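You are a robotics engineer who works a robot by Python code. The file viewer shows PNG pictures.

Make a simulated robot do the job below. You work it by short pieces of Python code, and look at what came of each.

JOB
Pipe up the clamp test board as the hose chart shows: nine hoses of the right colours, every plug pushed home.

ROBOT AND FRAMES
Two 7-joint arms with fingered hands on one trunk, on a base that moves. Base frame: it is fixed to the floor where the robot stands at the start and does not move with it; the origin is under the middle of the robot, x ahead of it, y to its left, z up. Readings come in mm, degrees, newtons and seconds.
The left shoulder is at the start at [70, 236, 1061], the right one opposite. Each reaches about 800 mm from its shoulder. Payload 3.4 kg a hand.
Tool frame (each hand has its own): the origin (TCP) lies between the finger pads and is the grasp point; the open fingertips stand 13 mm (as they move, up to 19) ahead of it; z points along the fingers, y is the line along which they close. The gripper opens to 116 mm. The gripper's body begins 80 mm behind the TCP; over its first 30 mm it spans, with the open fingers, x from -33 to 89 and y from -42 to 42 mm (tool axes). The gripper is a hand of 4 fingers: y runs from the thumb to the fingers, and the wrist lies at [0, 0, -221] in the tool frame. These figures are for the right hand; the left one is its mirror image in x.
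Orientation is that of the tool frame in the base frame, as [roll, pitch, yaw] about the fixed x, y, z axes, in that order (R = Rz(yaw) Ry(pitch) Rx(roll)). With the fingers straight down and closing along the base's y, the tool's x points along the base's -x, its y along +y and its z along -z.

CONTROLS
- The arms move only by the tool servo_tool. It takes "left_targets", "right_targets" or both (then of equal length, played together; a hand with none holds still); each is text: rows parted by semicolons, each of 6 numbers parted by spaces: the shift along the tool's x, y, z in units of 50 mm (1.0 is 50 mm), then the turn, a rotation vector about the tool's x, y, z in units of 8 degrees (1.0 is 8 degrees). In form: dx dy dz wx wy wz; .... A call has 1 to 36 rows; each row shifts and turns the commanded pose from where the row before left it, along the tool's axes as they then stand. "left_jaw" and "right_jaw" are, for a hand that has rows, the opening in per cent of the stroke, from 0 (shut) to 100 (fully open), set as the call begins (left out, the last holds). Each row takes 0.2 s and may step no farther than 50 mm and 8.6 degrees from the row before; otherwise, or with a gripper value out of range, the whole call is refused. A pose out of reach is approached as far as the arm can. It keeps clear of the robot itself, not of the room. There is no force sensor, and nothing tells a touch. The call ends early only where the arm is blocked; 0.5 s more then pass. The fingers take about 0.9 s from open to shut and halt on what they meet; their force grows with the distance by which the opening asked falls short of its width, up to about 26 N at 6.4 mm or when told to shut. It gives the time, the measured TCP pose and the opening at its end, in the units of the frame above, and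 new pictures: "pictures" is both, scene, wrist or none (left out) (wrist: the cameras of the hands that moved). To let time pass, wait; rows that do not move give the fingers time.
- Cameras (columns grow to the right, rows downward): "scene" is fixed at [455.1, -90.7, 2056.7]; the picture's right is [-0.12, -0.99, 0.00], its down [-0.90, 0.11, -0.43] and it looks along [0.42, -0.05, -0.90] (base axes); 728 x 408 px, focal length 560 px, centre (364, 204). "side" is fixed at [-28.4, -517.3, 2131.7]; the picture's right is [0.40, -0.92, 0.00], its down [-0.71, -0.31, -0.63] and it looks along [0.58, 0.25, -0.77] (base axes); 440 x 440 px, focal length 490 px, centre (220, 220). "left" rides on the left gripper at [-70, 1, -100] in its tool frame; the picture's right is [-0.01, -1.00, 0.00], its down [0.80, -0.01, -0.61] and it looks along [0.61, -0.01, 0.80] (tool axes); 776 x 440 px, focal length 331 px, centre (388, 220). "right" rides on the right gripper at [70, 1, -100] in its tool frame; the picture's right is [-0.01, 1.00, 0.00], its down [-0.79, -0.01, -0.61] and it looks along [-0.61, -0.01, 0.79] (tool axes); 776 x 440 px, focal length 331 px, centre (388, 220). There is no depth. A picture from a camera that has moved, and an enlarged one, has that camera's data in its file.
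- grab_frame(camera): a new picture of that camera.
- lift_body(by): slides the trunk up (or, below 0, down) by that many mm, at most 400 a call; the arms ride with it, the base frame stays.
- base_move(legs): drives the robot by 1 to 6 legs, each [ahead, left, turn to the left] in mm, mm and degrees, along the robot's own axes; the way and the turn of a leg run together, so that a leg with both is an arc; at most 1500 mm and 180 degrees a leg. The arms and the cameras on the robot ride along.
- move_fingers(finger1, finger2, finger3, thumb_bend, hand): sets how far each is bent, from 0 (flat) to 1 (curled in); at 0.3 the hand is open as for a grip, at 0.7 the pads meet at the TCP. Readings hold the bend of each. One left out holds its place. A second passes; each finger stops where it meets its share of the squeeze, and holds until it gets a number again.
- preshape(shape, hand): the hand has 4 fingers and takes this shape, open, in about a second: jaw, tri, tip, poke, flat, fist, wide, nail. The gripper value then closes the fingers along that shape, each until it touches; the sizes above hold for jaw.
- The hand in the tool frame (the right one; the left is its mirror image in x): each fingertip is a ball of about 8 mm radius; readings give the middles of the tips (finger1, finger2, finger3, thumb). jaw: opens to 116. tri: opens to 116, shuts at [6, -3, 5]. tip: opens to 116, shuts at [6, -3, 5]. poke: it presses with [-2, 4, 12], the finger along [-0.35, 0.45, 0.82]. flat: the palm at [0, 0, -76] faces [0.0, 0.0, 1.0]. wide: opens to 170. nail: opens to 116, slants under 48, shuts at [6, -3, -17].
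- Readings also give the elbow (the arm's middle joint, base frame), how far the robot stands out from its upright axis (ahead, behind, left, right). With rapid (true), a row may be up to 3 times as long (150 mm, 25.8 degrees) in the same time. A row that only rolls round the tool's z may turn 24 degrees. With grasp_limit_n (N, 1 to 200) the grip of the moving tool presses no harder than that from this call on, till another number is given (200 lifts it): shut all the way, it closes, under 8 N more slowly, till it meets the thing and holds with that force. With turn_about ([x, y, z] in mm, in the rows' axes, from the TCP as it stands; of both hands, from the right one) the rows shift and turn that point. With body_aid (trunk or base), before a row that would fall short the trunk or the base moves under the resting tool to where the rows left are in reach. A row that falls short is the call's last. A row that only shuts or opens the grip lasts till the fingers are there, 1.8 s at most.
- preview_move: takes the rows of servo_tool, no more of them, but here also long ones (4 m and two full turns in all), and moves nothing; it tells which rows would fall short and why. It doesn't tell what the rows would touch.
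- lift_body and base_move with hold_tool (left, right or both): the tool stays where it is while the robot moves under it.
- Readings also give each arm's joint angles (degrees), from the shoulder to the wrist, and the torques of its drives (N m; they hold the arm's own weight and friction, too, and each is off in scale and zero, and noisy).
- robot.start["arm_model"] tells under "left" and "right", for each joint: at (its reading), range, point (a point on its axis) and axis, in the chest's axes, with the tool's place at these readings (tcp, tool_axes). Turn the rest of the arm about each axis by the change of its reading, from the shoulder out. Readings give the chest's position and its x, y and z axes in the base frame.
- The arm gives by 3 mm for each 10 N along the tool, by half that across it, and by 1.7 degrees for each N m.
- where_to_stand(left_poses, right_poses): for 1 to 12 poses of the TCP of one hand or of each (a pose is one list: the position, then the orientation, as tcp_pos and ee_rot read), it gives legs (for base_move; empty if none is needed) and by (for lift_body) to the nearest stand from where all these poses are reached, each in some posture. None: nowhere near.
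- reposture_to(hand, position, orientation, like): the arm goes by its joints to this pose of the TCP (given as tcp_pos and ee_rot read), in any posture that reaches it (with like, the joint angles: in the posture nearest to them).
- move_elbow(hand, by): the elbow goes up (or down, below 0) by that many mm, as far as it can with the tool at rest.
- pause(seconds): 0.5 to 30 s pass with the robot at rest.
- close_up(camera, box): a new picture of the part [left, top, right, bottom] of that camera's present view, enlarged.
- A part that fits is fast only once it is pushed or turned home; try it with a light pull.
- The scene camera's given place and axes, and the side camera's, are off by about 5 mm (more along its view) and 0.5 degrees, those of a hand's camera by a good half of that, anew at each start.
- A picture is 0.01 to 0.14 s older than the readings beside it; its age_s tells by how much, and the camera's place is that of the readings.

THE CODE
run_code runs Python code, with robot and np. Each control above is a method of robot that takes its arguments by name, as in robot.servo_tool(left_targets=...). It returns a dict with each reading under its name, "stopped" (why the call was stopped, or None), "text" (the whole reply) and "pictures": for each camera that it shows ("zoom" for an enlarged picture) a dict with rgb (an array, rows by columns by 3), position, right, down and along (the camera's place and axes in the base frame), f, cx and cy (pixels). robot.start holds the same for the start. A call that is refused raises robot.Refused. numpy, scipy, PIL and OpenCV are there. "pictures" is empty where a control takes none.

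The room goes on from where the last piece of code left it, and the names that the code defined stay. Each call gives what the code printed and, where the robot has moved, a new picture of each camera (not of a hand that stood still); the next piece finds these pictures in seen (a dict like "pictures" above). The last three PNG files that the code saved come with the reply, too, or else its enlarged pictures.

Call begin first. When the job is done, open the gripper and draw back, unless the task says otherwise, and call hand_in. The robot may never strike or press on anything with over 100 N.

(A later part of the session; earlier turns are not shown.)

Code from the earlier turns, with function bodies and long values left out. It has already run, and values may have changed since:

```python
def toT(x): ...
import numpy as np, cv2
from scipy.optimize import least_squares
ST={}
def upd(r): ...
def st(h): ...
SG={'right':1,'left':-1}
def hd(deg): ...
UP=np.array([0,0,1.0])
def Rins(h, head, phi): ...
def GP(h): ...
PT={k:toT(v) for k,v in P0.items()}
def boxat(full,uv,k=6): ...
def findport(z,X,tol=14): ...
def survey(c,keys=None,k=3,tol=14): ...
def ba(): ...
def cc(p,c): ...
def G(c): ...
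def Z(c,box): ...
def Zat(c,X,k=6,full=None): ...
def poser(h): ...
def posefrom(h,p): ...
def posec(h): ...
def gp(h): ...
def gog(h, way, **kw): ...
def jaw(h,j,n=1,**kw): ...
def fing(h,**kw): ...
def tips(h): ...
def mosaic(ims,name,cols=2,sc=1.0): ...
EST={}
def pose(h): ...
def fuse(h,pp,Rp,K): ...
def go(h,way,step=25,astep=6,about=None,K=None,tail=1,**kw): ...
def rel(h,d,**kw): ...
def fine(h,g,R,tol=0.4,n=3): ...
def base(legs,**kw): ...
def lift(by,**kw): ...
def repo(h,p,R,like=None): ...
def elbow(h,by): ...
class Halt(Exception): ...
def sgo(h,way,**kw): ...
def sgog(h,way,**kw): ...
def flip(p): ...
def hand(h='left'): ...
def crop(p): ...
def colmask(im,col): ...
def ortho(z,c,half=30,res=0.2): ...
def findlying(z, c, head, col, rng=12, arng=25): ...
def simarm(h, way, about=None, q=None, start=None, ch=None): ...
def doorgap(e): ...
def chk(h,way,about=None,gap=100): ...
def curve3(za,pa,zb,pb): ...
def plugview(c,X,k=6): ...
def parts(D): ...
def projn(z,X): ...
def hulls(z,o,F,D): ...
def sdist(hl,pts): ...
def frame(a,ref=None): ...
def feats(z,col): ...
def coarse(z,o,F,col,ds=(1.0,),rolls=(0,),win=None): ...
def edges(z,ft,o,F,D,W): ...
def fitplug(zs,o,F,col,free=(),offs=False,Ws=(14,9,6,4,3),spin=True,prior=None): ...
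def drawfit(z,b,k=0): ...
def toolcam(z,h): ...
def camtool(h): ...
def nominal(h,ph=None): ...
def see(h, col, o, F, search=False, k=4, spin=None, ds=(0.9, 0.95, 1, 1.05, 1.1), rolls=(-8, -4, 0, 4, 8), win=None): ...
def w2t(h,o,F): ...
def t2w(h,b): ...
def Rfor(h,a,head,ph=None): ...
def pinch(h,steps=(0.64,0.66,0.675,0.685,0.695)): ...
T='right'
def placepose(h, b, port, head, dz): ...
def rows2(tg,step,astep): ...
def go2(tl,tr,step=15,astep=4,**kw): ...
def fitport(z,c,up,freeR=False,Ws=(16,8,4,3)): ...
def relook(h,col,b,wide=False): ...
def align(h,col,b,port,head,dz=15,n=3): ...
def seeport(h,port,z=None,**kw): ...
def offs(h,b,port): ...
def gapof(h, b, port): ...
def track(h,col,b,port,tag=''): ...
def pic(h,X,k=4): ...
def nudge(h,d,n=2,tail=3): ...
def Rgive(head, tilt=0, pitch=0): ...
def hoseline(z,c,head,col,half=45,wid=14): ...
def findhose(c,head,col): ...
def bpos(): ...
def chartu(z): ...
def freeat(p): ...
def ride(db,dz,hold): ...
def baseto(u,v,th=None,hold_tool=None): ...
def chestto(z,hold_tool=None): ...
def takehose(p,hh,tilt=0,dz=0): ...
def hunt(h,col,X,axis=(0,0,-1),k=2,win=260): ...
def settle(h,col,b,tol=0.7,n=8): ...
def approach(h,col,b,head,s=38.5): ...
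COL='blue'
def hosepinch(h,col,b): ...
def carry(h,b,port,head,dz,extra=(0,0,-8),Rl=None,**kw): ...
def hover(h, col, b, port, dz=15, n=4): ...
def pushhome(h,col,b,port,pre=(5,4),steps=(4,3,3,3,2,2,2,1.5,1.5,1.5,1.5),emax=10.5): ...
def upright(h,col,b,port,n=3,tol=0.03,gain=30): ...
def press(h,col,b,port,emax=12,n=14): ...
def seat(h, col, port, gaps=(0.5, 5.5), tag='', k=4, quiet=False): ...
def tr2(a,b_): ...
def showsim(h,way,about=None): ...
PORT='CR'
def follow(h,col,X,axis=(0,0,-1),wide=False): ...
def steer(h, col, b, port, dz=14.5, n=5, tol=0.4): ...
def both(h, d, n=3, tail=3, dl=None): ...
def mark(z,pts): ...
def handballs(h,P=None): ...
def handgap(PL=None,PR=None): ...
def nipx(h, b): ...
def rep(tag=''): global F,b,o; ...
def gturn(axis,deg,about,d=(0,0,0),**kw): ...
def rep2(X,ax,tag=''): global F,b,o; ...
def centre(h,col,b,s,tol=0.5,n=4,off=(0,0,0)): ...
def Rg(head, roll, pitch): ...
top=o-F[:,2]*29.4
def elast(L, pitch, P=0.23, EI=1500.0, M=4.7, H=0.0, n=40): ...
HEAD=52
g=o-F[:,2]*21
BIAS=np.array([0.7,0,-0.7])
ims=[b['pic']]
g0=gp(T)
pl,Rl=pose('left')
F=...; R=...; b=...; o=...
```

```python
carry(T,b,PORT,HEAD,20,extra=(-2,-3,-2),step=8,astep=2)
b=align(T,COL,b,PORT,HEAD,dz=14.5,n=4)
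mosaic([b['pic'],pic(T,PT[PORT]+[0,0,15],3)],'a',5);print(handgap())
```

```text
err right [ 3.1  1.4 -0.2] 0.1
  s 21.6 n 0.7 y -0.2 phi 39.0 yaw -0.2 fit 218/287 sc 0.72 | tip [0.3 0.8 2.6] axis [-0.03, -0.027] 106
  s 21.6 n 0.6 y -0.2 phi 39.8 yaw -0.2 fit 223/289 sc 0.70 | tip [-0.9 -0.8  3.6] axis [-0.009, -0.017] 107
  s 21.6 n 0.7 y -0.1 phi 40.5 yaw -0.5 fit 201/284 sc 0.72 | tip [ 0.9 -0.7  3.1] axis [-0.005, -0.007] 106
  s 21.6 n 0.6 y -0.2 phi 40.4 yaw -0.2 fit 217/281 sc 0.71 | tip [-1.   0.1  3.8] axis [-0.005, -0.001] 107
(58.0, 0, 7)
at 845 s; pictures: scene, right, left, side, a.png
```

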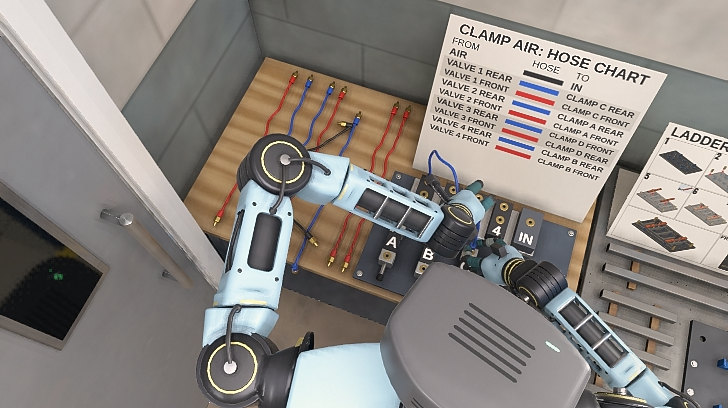

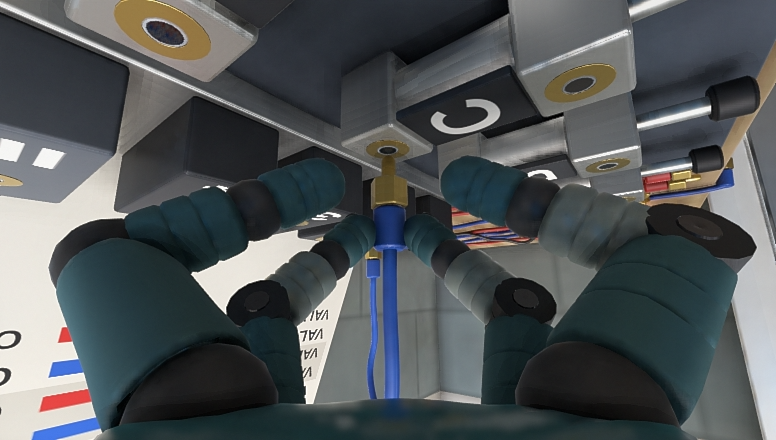

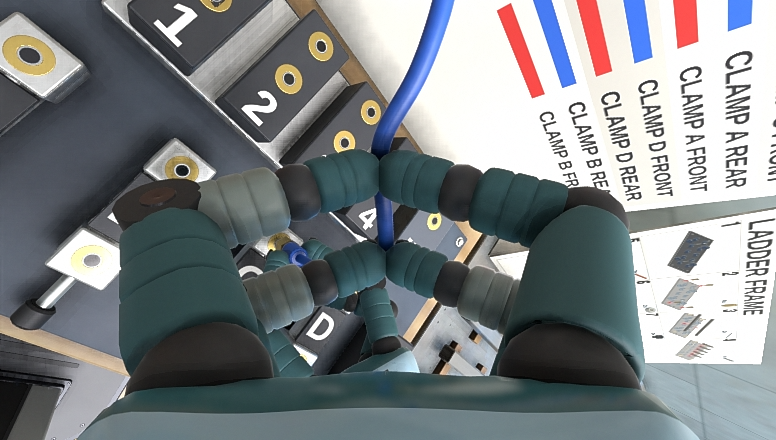

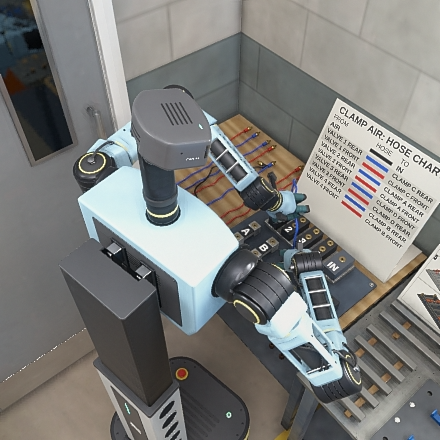

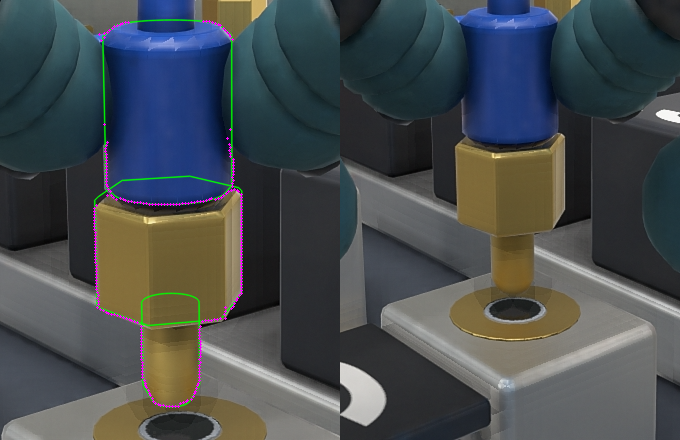

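```python
b=relook(T,COL,b);sh,tp,a,q,c=offs(T,b,PORT);print(tp,a.round(3),q)
if np.hypot(*tp[:2])>0.5:
    nudge(T,[-tp[0]*.7,-tp[1]*.7,0],1);b=relook(T,COL,b);sh,tp,a,q,c=offs(T,b,PORT);print(tp,a.round(3),q)
ims=[pic(T,PT[PORT]+[0,0,15],3)];ST['nonip']=True
for d in (6,3,2):
    both(T,[0,0,-d],3);b=track(T,COL,b,PORT,'%d'%d);ims.append(pic(T,PT[PORT]+[0,0,15],3))
    if ST['e'][2]>2.5: break
mosaic(ims,'a',5)
```

```text
[-0.2  0.2  3.3] [-0. -0. -1.] 107
6 s 21.2 n 1.4 y -0.2 phi 45.0 yaw -1.3 fit 156/223 sc 0.69 gap 9.0 lat 0.1 [-0.041, -0.075] 102 e [-0.9  0.4  0.2] [[11.6, 4.0], [-13.5, 5.8]] [4.23, -0.05, -0.26]
3 s 20.4 n 1.7 y -0.1 phi 45.8 yaw -1.1 fit 158/227 sc 0.69 gap 7.8 lat 0.1 [-0.05, -0.082] 101 e [-2.5  0.5  0.8] [[11.6, 4.0], [-13.5, 5.8]] [3.45, -0.03, 0.07]
2 s 19.0 n 1.0 y 0.2 phi 43.4 yaw 1.0 fit 100/210 sc 0.69 gap 7.0 lat 1.1 [-0.053, -0.029] 99 e [ 0.3 -0.3  0.9] [[11.6, 4.0], [-13.5, 5.8]] [3.5, -0.04, -0.01]
at 849 s; pictures: scene, right, left, side, a.png
```

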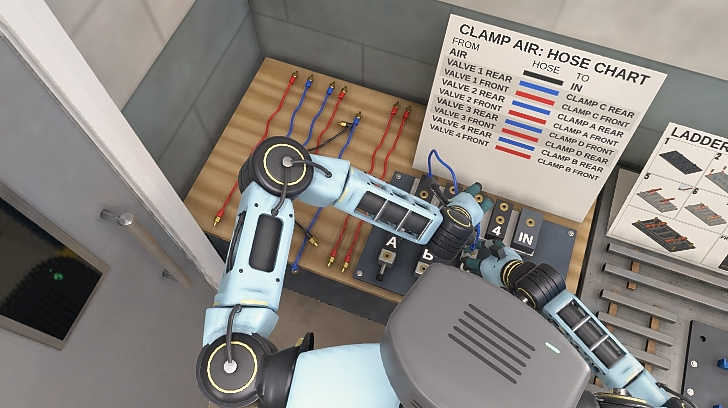

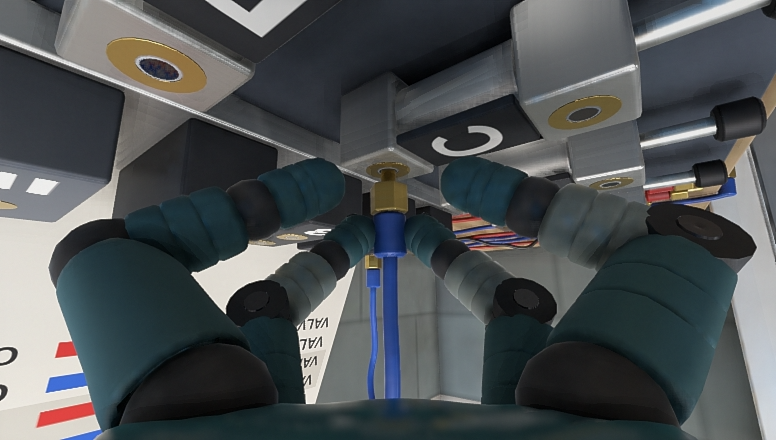

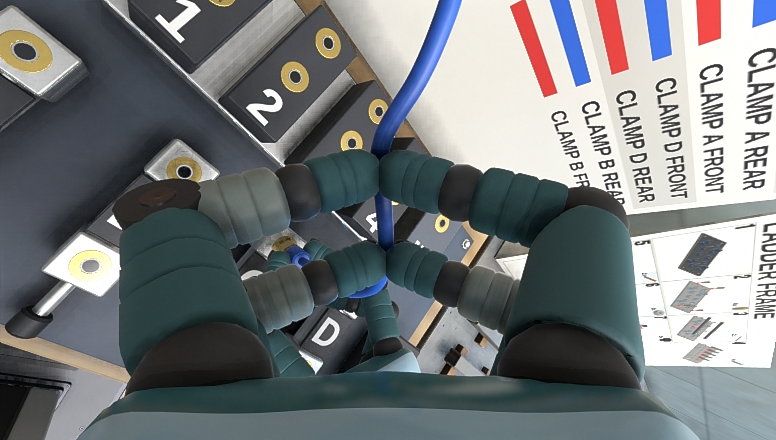

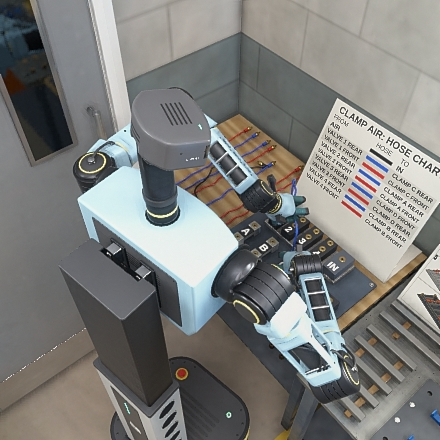

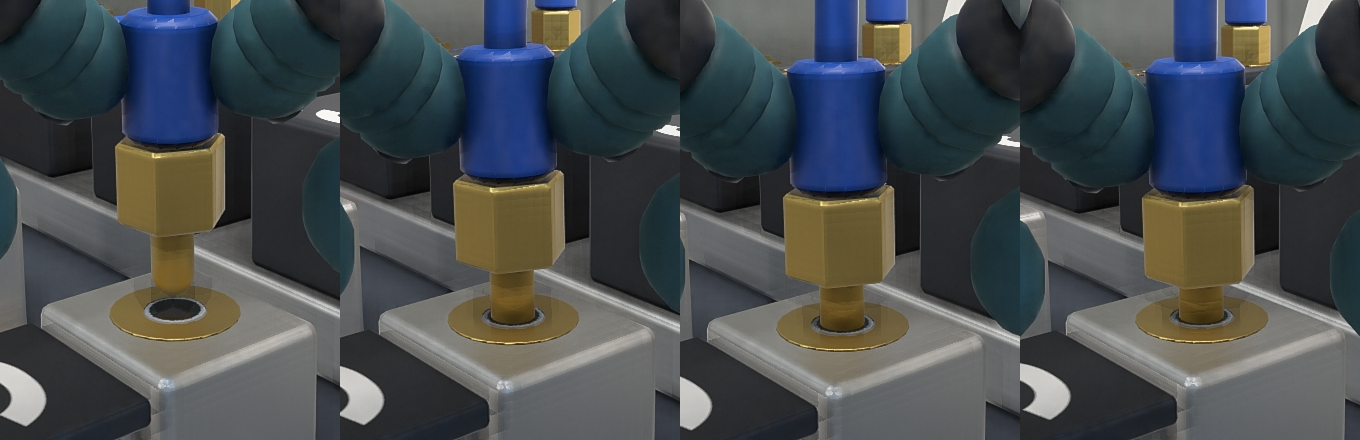

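```python
b=seat(T,COL,PORT,(7.3,));ims=[b['pic']]
nudge(T,np.r_[b['aw'][:2]*26,0],2);b=seat(T,COL,PORT,(7,));ims.append(b['pic'])
fing(T,finger2=0.69,finger3=0.69)
for d in (2,2):
    nudge(T,np.r_[b['aw'][:2]*15,-d],2);b=seat(T,COL,PORT,(b['sh'][2]-1,));ims.append(b['pic'])
    if ST['e'][2]>2.5: break
mosaic(ims,'a',5)
```

```text
s 19.5 n -0.4 y -0.1 fit 165/220 gap 6.9 lat 1.3 [-0.067, -0.098] 96 e [ 0.3 -0.3  0.9] [[11.6, 4.0], [-13.5, 5.8]]
 s 19.9 n -1.4 y -0.0 fit 180/220 gap 6.1 lat 0.5 [-0.033, -0.023] 102 e [0.  2.  0.9] [[11.6, 4.0], [-13.5, 5.8]]
 s 18.6 n -2.8 y 0.2 fit 168/207 gap 5.2 lat 0.3 [-0.019, -0.044] 97 e [0.7 0.9 1.1] [[11.8, 4.8], [-12.5, 3.9]]
 s 18.2 n -2.8 y 0.1 fit 177/213 gap 5.2 lat 0.3 [-0.012, -0.019] 99 e [0.4 1.1 2.2] [[11.8, 4.8], [-12.5, 3.9]]
at 854 s; pictures: scene, right, side, a.png
```

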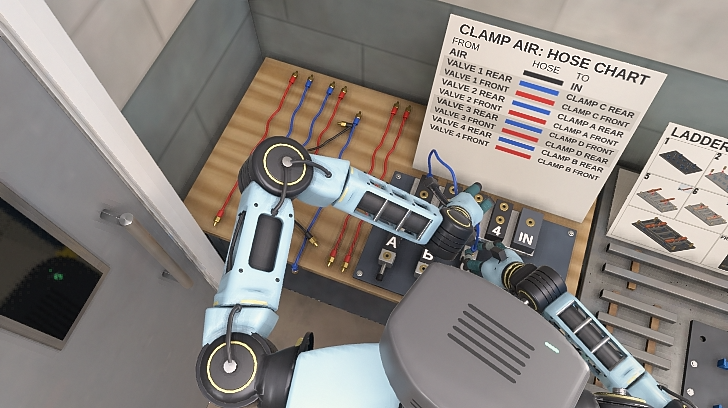

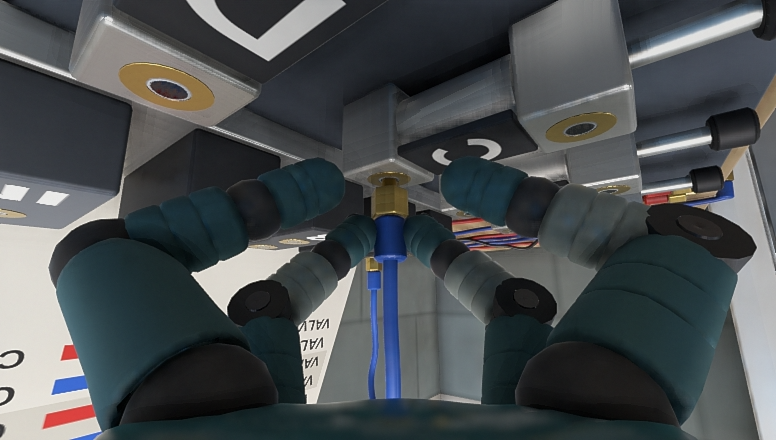

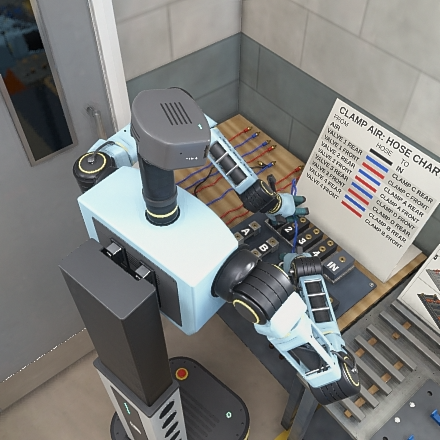

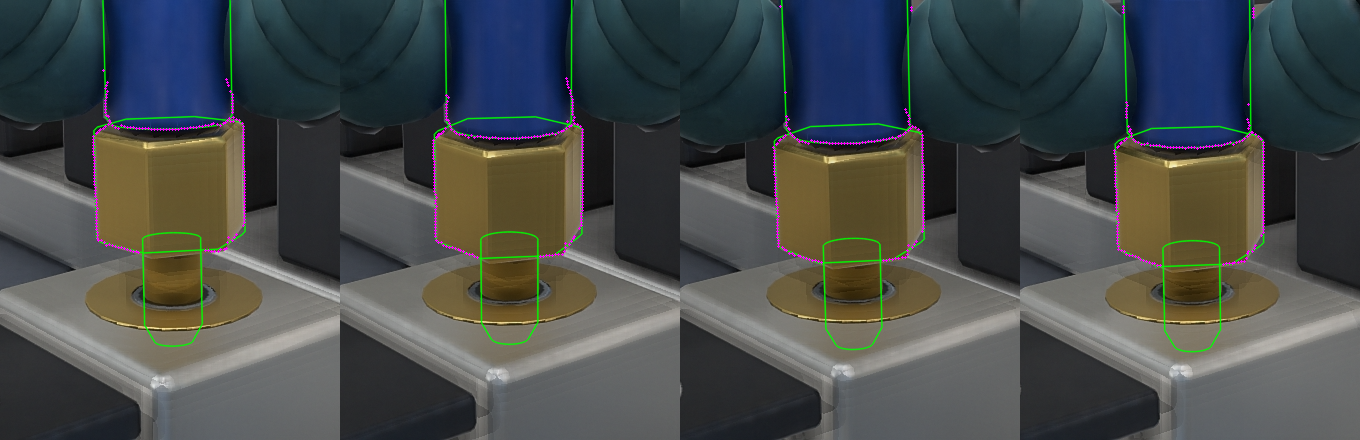

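```python
nudge(T,[0,0,2],2);fing(T,finger2=0.62,finger3=0.62);upd(robot.pause(seconds=0.5))
b=seat(T,COL,PORT,(5.3,));ims=[b['pic']]
R=Rins('right',HEAD,27);EST.pop('right',None)
print(handgap(PR=(PT[PORT]+[0,0,44]-R@GP('right'),R)))
sgog('right',[(PT[PORT]+[0,0,44]+hd(HEAD)*0.5,R)],step=6,astep=3,tail=2)
b=seat(T,COL,PORT,(5.3,));ims.append(b['pic']);ims.append(pic(T,PT[PORT]+[0,0,25],3))
mosaic(ims,'a',5)
```

```text
s 16.7 n -1.4 y -0.1 fit 212/280 gap 6.1 lat 2.3 [0.006, -0.018] 101 e [-0.7  0.1  0.8] [[19.6, 5.6], [-19.1, 5.0]]
(23.0, 0, 7)
 s 38.5 n 2.2 y 1.9 fit 215/270 gap 5.6 lat 0.7 [0.038, 0.021] 83 e [ 1.2 -0.4  1.5] [[19.6, 5.6], [-19.1, 5.0]]
at 858 s; pictures: scene, right, side, a.png
```

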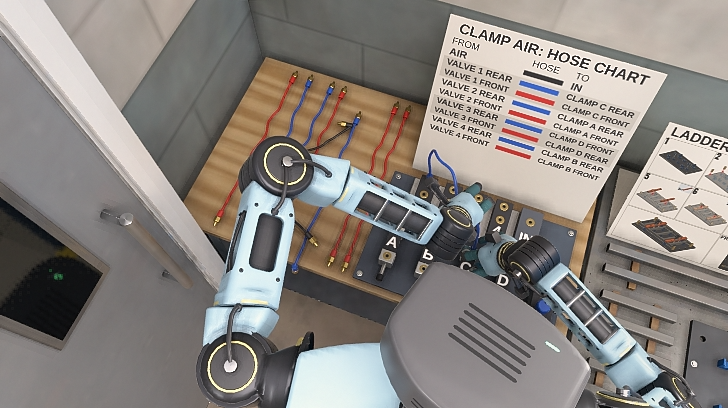

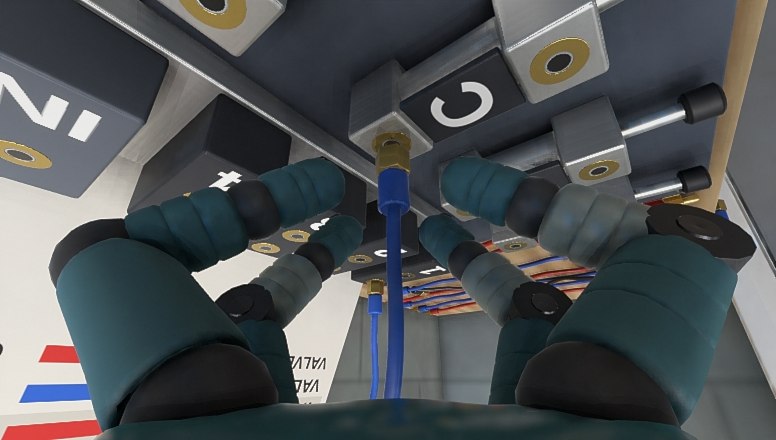

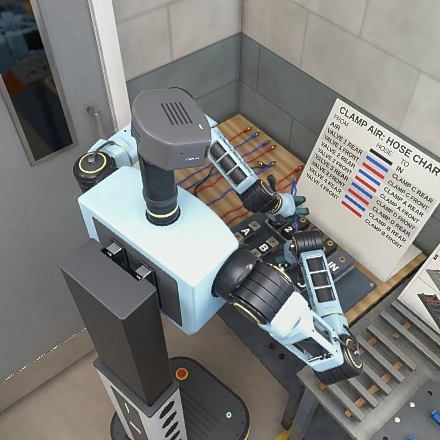

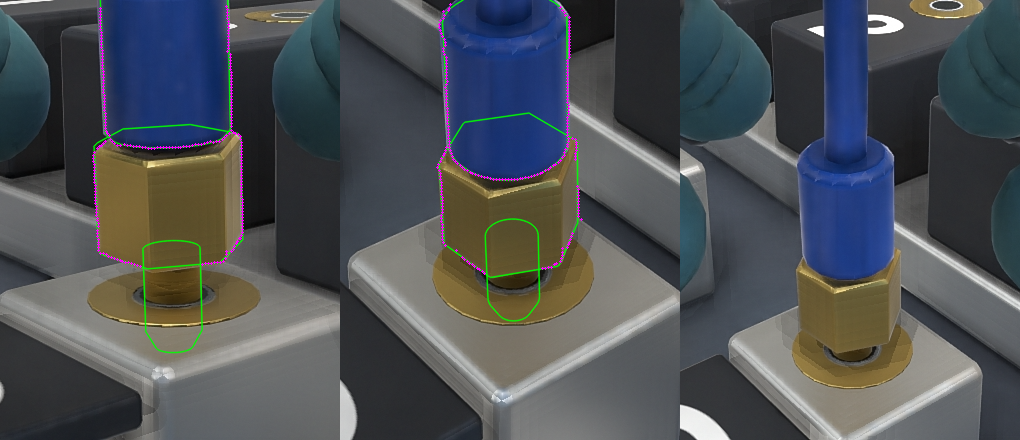

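```python
src=open('lib25.py').read().replace('c+up*9','c+up*(9+gaps[0]*0.8)')+'''
def overtop(h,col,b,port,s=38.0):
    for i in range(3):
        d=b['o']-b['a']*s-GP(h)-BIAS
        if np.linalg.norm(d)<0.7: break
        nudge(h,pose(h)[1]@d,max(1,int(np.linalg.norm(d)/4)));b=seat(h,col,port,(b['sh'][2],),tag=' top')
    return b
def press2(h,col,b,port,emax=12,n=16,goal=8.3):
    ok=False;e0=ST['e'][2] if abs(ST['e'][2])<2.2 else 0;pics=[];ST['e0']=e0
    for i in range(n):
        a=b['aw'];ez=ST['e'][2]-e0*0.5;tl=np.hypot(*a[:2]);d=np.r_[a[:2]*22,0]
        if np.linalg.norm(d)>2: d*=2/np.linalg.norm(d)
        if tl<0.025 or ez<1.2: d*=0
        d[2]=-(3 if ez<4.5 else 2) if (tl<0.09 or ez<3) else 0
        if b['sh'][2]<1.0 and ez>6.5: d[2]=-1.5
        r=nudge(h,d,2);g=b['sh'][2];b=seat(h,col,port,(g,max(g-2.5,0.2)) if g>1.2 and ez>4 else (g,),tag='%4.1f'%d[2]);ez=ST['e'][2]-e0*0.5
        if i%3==2: pics.append(b['pic'])
        if b['sh'][2]<0.9 and ez>goal: ok=True;break
        if np.hypot(*b['aw'][:2])>0.2 or ez>emax or r['stopped'] or b['n']<70: break
    return b,ok,pics+[b['pic'],pic(h,PT[port]+[0,0,22],3)]
'''
open('lib31.py','w').write(src);exec(src)
b=overtop(T,COL,b,PORT)
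pinch(T,(0.66,0.685,0.70));upd(robot.pause(seconds=1.0))
b=seat(T,COL,PORT,(5.5,))
b,ok,pics=press2(T,COL,b,PORT);print(ok)
mosaic(pics[-5:],'a',5)
```

```text
top s 34.3 n 5.7 y -1.0 fit 201/289 gap 7.7 lat 2.3 [0.07, 0.094] 84 e [ 0.4  0.3 -1.2] [[19.6, 5.6], [-19.1, 5.0]]
 top s 38.2 n 0.2 y 0.3 fit 176/268 gap 7.3 lat 2.5 [0.058, 0.05] 84 e [ 0.6  0.6 -1.2] [[19.6, 5.6], [-19.1, 5.0]]
 top s 37.0 n 3.1 y 0.1 fit 194/263 gap 8.3 lat 1.8 [0.109, 0.142] 84 e [ 0.3 -0.2 -0.8] [[19.6, 5.6], [-19.1, 5.0]]
tips [[-19.1, 10.0, 5.4], [-20.0, -9.8, 4.6]]
 s 39.8 n -2.4 y -0.0 fit 218/281 gap 5.9 lat 0.9 [0.033, 0.037] 84 e [ 0.3 -0.2 -0.8] [[10.0, 5.4], [-9.8, 4.6]]
-3.0 s 37.6 n -3.2 y 0.1 fit 206/248 gap 5.7 lat 0.7 [0.025, 0.018] 85 e [0.2 0.3 0.3] [[9.5, 5.8], [-9.8, 4.6]]
-3.0 s 36.9 n -4.7 y 1.2 fit 206/240 gap 5.2 lat 0.4 [0.036, -0.013] 85 e [0.8 0.1 3.6] [[8.9, 6.0], [-9.4, 4.6]]
-3.0 s 36.7 n -5.0 y 2.3 fit 212/239 gap 4.7 lat 0.6 [0.05, -0.026] 83 e [-0.7 -0.1  5.6] [[8.9, 6.0], [-7.3, 6.2]]
-2.0 s 34.0 n -4.3 y -1.4 fit 184/240 gap 3.4 lat 0.3 [-0.03, 0.03] 82 e [-0.8  0.7  2.9] [[6.1, 2.5], [-12.7, 4.2]]
-3.0 s 35.1 n -5.2 y 3.1 fit 220/240 gap 0.9 lat 0.4 [0.038, -0.054] 55 e [ 0.  -0.2  4.4] [[10.3, 5.8], [-6.5, 5.1]]
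-2.0 s 33.0 n -3.4 y -0.9 fit 209/226 gap -0.3 lat 0.2 [-0.017, 0.009] 55 e [-0.9  3.2  2.5] [[6.9, 3.8], [-11.6, 4.2]]
-3.0 s 34.6 n -5.4 y 2.5 fit 194/217 gap -0.2 lat 0.3 [-0.011, -0.027] 53 e [ 0.6 -0.1  7.9] [[10.3, 5.7], [-6.7, 6.8]]
True
at 874 s; pictures: scene, right, side, a.png
```

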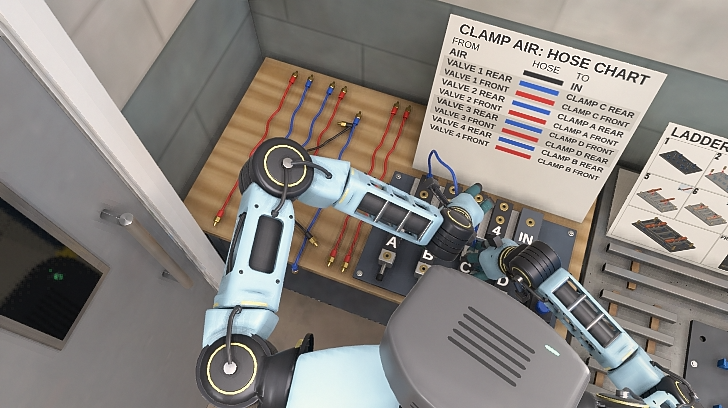

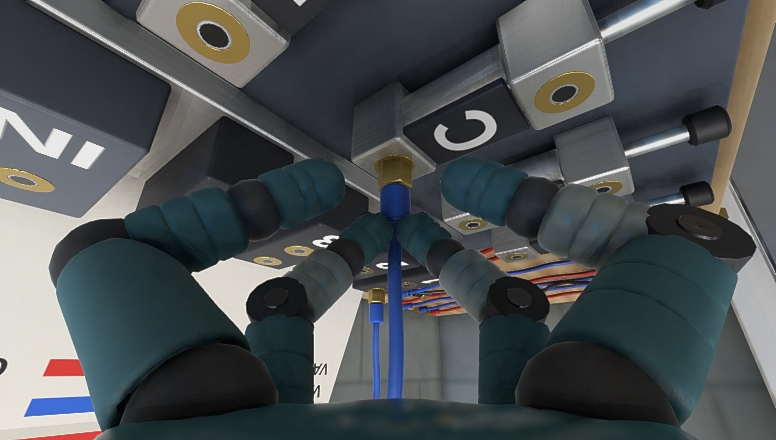

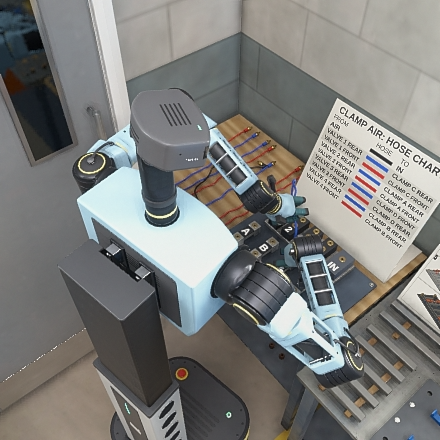

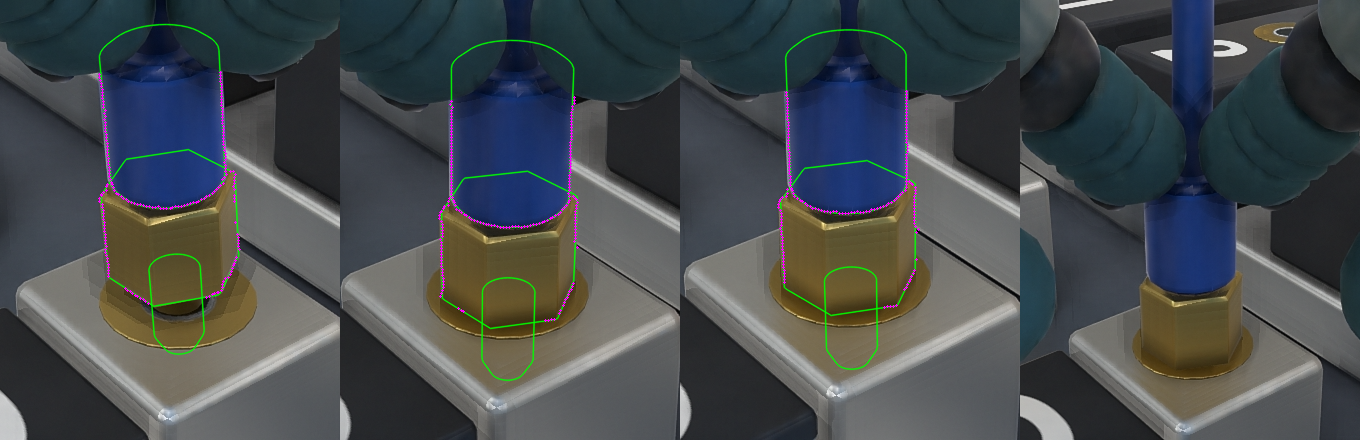

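```python
nudge(T,[0,0,10],4);fing(T,finger2=0.66,finger3=0.66);fing(T,finger2=0.58,finger3=0.58);upd(robot.pause(seconds=1.0))
b=seat(T,COL,PORT,(0.3,));ims=[b['pic']]
EST.pop('right',None);p,R=pose(T)
sgo(T,[(p-hd(HEAD)*30+[0,0,8],R),(p-hd(HEAD)*90+[0,0,50],R),(np.array([880,-100,1060.]),Rins('right',45,20))],step=12)
mosaic([flip(G('right')),Zat('scene',np.array([980,130,950.]),2.5)],'a',1)
```

```text
s 35.2 n -6.0 y 1.1 fit 190/268 gap 0.5 lat 0.9 [-0.038, -0.021] 55 e [-0.4 -0.2  0.3] [[26.9, 4.8], [-27.4, 5.6]]
at 883 s; pictures: scene, right, side, a.png
```

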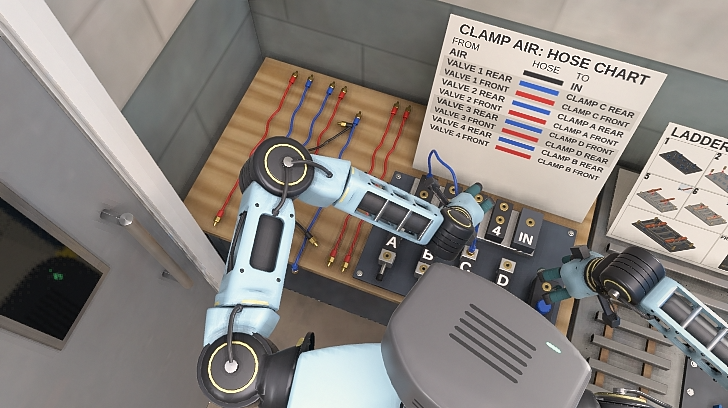

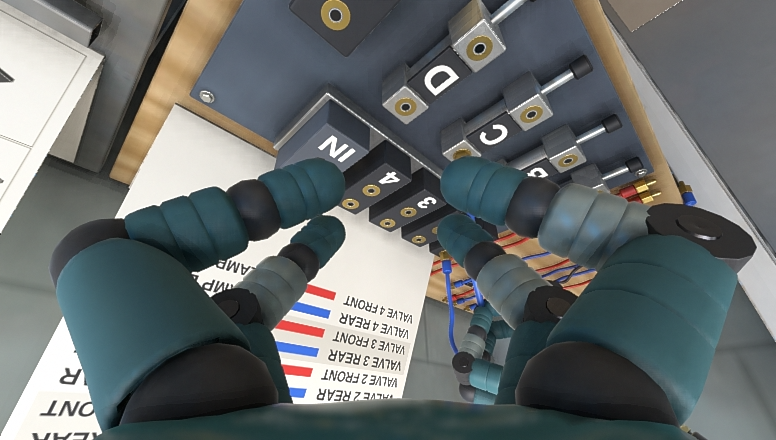

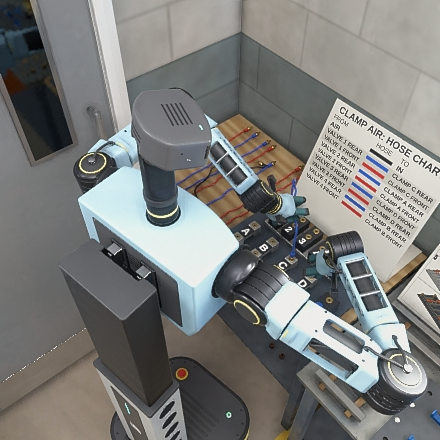

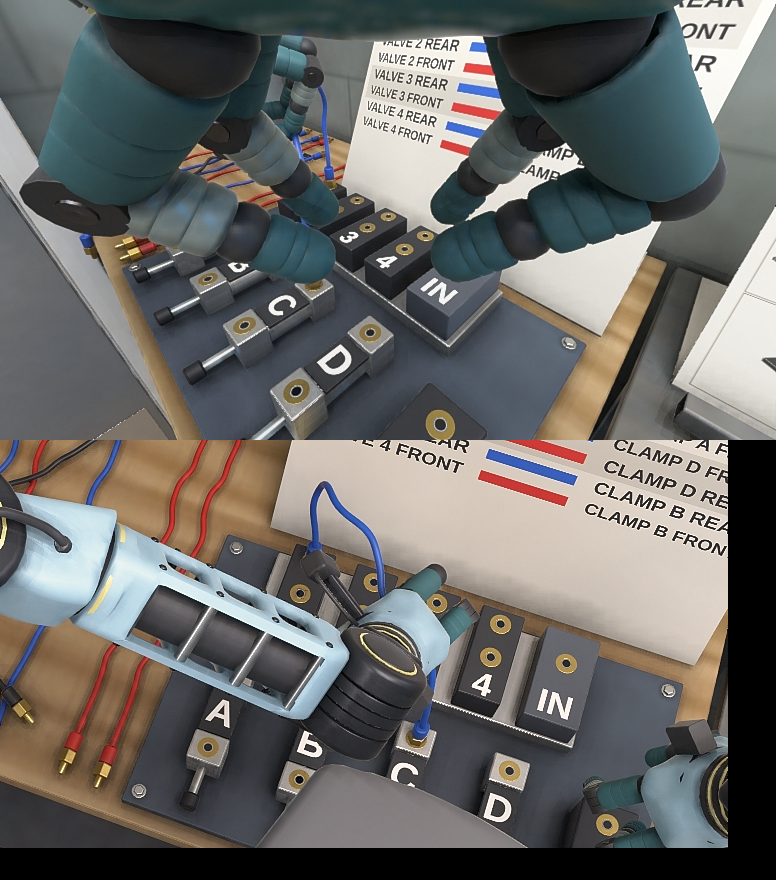

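```python
jaw('left',30,3);upd(robot.pause(seconds=1));ims=[flip(G('left'))]
EST.pop('left',None);p,R=pose('left')
sgo('left',[(p-R[:,2]*50,R)],step=8);ims.append(flip(G('left')))
sgo('left',[(p-R[:,2]*60+[0,110,60],Rgive(20,30,15))],step=15);upd(robot.pause(seconds=2))
mosaic(ims,'a',1);mosaic([Zat('scene',np.array([980,130,950.]),2.5),Zat('side',np.array([980,130,950.]),3)],'b',2)
```

```text
at 892 s; pictures: scene, left, side, a.png, b.png
```

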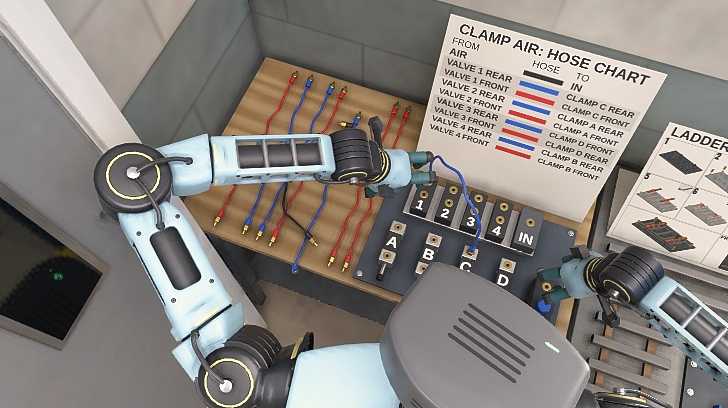

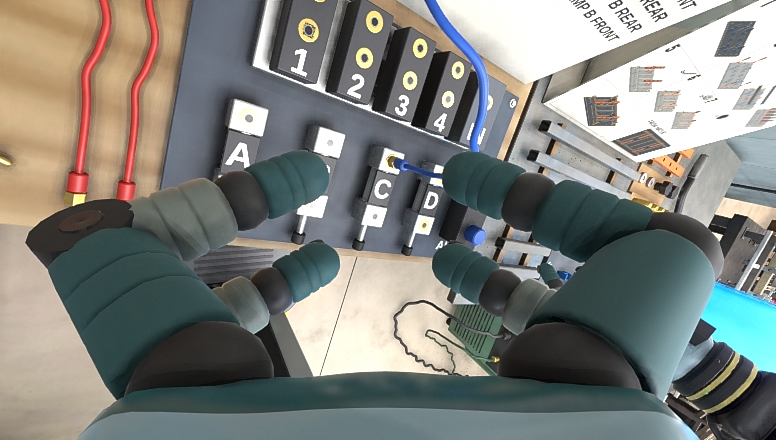

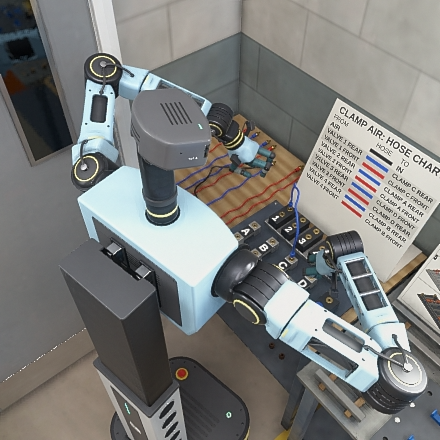

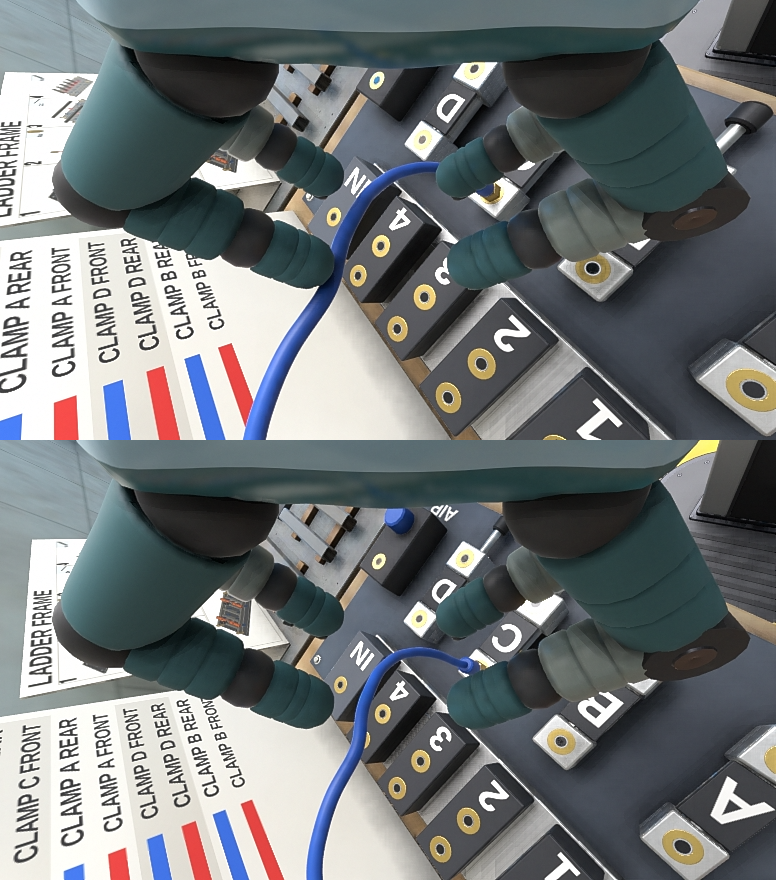

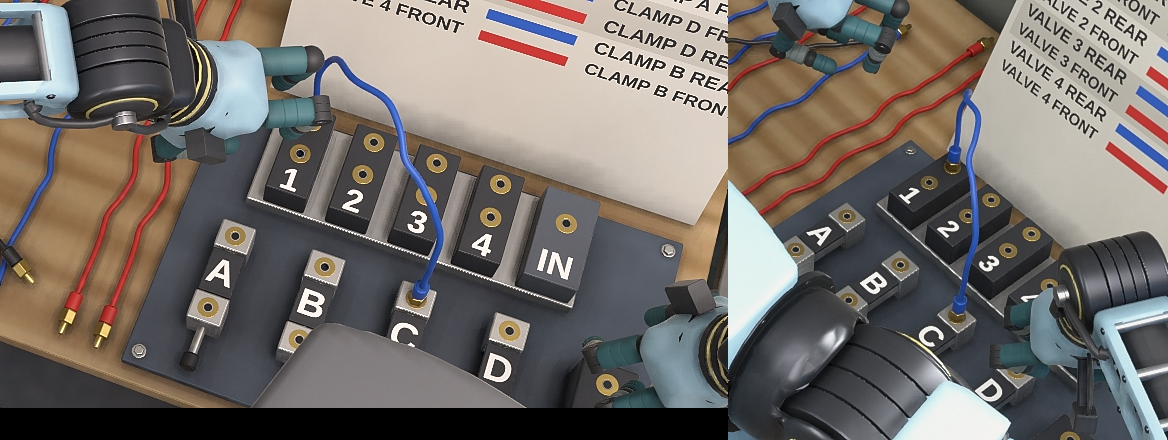

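```python
st('left');print('door gap',doorgap(toT(ST['left_elbow'])));st('right')
print([k for k in robot.start.keys()]);print([k for k in ST.keys()])
src='''
from scipy.optimize import minimize
LH=410.
def archshape(c,dz,n=24):
    ds=LH/n;th0=np.linspace(0,np.pi,n)
    f=lambda t:(np.diff(np.r_[0,t,np.pi])**2*np.r_[2,np.ones(n-1),2]).sum()
    cons=[dict(type='eq',fun=lambda t:np.sin(t).sum()*ds-c),dict(type='eq',fun=lambda t:np.cos(t).sum()*ds-dz)]
    t=minimize(f,th0,constraints=cons,method='SLSQP').x;return np.r_[0,np.cumsum(np.sin(t))*ds],np.r_[0,np.cumsum(np.cos(t))*ds]
HOSES={'H1':('1R','CR','blue'),'H2':('1F','CF','red'),'H3':('2R','AR','blue'),'H4':('2F','AF','red'),'H6':('3F','DR','red'),'H5':('3R','DF','blue'),'H7':('4R','BR','blue'),'H8':('4F','BF','red'),'H9':('IN','AIR','black')}
ARCH={}
for k,(a_,c_,col_) in HOSES.items():
    d=PT[c_]-PT[a_];c=np.hypot(*d[:2]);x,z=archshape(c,d[2]);x=np.interp(np.linspace(0,24,73),np.arange(25),x);z=np.interp(np.linspace(0,24,73),np.arange(25),z)
    ARCH[k]=PT[a_]+[0,0,29.4]+np.outer(x,np.r_[d[:2]/c,0])+np.outer(z,UP)
def handballs(h,P=None,op=20):
    p,R=P or pose(h);s=SG[h]
    B=[([0,y,-z],33) for z in(100,120) for y in(-10,10)]+[([0,0,-z],38) for z in(150,180)]+[([0,0,-221],56),([70*s,0,-105],20),([45*s,0,-130],14),([-46*s,0,-125],18)]
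    for sg in(-1,1):
        if h=='left': B+=[([x,y*sg,z],r) for x in(-19,19) for y,z,r in((40,-80,15),(54,-45,15),(36,-28,11),(12,-17,9))]
        else: B+=[([19,y*sg,z],r) for y,z,r in((40,-80,15),(62,-48,15),(44,-28,11),(22,-17,9))]+[([-19,y*sg,z],r) for y,z,r in((38,-80,15),(50,-38,15),(35,-14,11),(op,5,8.5))]
    return np.array([p+R@np.array(c,float) for c,r in B]),np.array([r for c,r in B])
def archpen(h,P,done):
    c,r=handballs(h,P);out={}
    for k in done:
        D=np.linalg.norm(c[:,None]-ARCH[k][None],axis=2)-r[:,None]-3;out[k]=int(round(D.min()))
    return out
def takerpose(port,head,lean,z=26):
    R=Rins('right',head,lean);return PT[port]+[0,0,z]-R@GP('right'),R
'''
open('lib32.py','w').write(src);exec(src)
print({k:int(v[:,2].max()) for k,v in ARCH.items()})
zs=Zat('scene',np.array([980,130,950.]),2.5);zd=Zat('side',np.array([980,130,950.]),3)
mosaic([mark(zs,ARCH['H1'][::3]),mark(zd,ARCH['H1'][::3])],'a')
done=['H1']
for k in list(HOSES)[1:]:
    for port in HOSES[k][:2]:
        print(k,port,[(hh,min(archpen('right',takerpose(port,hh,28),done).values())) for hh in(-30,-15,0,15,30,45,60,75,90,105)])
    done.append(k)
```

```text
left p [ 929.6  219.2 1143.8] z [0.41, -0.36, -0.83] x [-0.86, -0.45, -0.23] q [118, 46, -121, 120, -90, 41, -3] elb [ 650.9  523.3 1415.4] w 35.1
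door gap 146.7129134525502
right p [ 880.5  -99.2 1060. ] z [0.24, 0.24, -0.94] x [-0.66, -0.67, -0.34] q [6, 82, -18, 140, -111, 70, 108] elb [ 657.8 -410.6 1284.2] w 28.3
['stopped', 'text', 'clock', 'left_tcp_pos', 'left_ee_rot', 'left_width', 'left_shape', 'left_bend', 'left_fingertips', 'left_joint angles', 'left_joint torques', 'left_elbow', 'right_tcp_pos', 'right_ee_rot', 'right_width', 'right_shape', 'right_bend', 'right_fingertips', 'right_joint angles', 'right_joint torques', 'right_elbow', 'trunk travel left (down, up)', 'robot x, y, heading', 'stands out', 'chest position', 'chest axes', 'pictures', 'arm_model']
['stopped', 'clock', 'left_tcp_pos', 'left_ee_rot', 'left_width', 'left_shape', 'left_bend', 'left_fingertips', 'left_joint angles', 'left_joint torques', 'left_elbow', 'right_tcp_pos', 'right_ee_rot', 'right_width', 'right_shape', 'right_bend', 'right_fingertips', 'right_joint angles', 'right_joint torques', 'right_elbow', 'trunk travel left (down, up)', 'robot x, y, heading', 'stands out', 'chest position', 'chest axes', "left joints allow a turn about the tool's z of", 'e', 'right hand out of reach, approached as far as the arm can', "right joints allow a turn about the tool's z of", 'pred', 'nonip', 'e0']
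{'H1': 1087, 'H2': 1079, 'H3': 1095, 'H4': 1088, 'H6': 1098, 'H5': 1076, 'H7': 1090, 'H8': 1082, 'H9': 1100}
H2 1F [(-30, 19), (-15, 24), (0, 29), (15, 24), (30, 16), (45, -9), (60, -31), (75, -18), (90, -12), (105, -14)]
H2 CF [(-30, 54), (-15, 59), (0, 64), (15, 59), (30, 54), (45, 49), (60, 39), (75, 26), (90, 13), (105, 3)]
H3 2R [(-30, -30), (-15, -35), (0, -28), (15, -22), (30, -22), (45, -3), (60, 20), (75, 40), (90, 47), (105, 47)]
H3 AR [(-30, 85), (-15, 88), (0, 83), (15, 78), (30, 55), (45, 28), (60, 1), (75, -18), (90, -35), (105, -29)]
H4 2F [(-30, -12), (-15, -11), (0, -22), (15, -26), (30, -28), (45, -29), (60, -7), (75, 4), (90, -5), (105, -12)]
H4 AF [(-30, 54), (-15, 59), (0, 64), (15, 59), (30, 54), (45, 49), (60, 39), (75, 26), (90, 6), (105, -13)]
H6 3F [(-30, -28), (-15, -24), (0, -30), (15, -30), (30, -12), (45, -6), (60, -9), (75, 9), (90, 24), (105, 32)]
H6 DR [(-30, 2), (-15, 14), (0, 10), (15, 23), (30, 43), (45, 51), (60, 63), (75, 71), (90, 76), (105, 71)]
H5 3R [(-30, -20), (-15, -28), (0, -26), (15, -13), (30, -32), (45, -21), (60, -4), (75, -12), (90, -4), (105, 4)]
H5 DF [(-30, 3), (-15, 15), (0, 24), (15, 37), (30, 51), (45, 48), (60, 38), (75, 24), (90, 10), (105, 1)]
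H7 4R [(-30, -18), (-15, -28), (0, -29), (15, -31), (30, -6), (45, 20), (60, 35), (75, 36), (90, 50), (105, 47)]
H7 BR [(-30, -3), (-15, 11), (0, 8), (15, 7), (30, -12), (45, -24), (60, -25), (75, -19), (90, -32), (105, -43)]
H8 4F [(-30, -21), (-15, -15), (0, -32), (15, -28), (30, -30), (45, -7), (60, 7), (75, 2), (90, -5), (105, -12)]
H8 BF [(-30, 2), (-15, 14), (0, 22), (15, 14), (30, 2), (45, -14), (60, -12), (75, -16), (90, -30), (105, -30)]
H9 IN [(-30, -35), (-15, -24), (0, -10), (15, 9), (30, 13), (45, 13), (60, 30), (75, 46), (90, 54), (105, 48)]
H9 AIR [(-30, 4), (-15, 1), (0, 12), (15, 33), (30, 41), (45, 52), (60, 66), (75, 78), (90, 78), (105, 73)]
at 892 s; pictures: a.png
```

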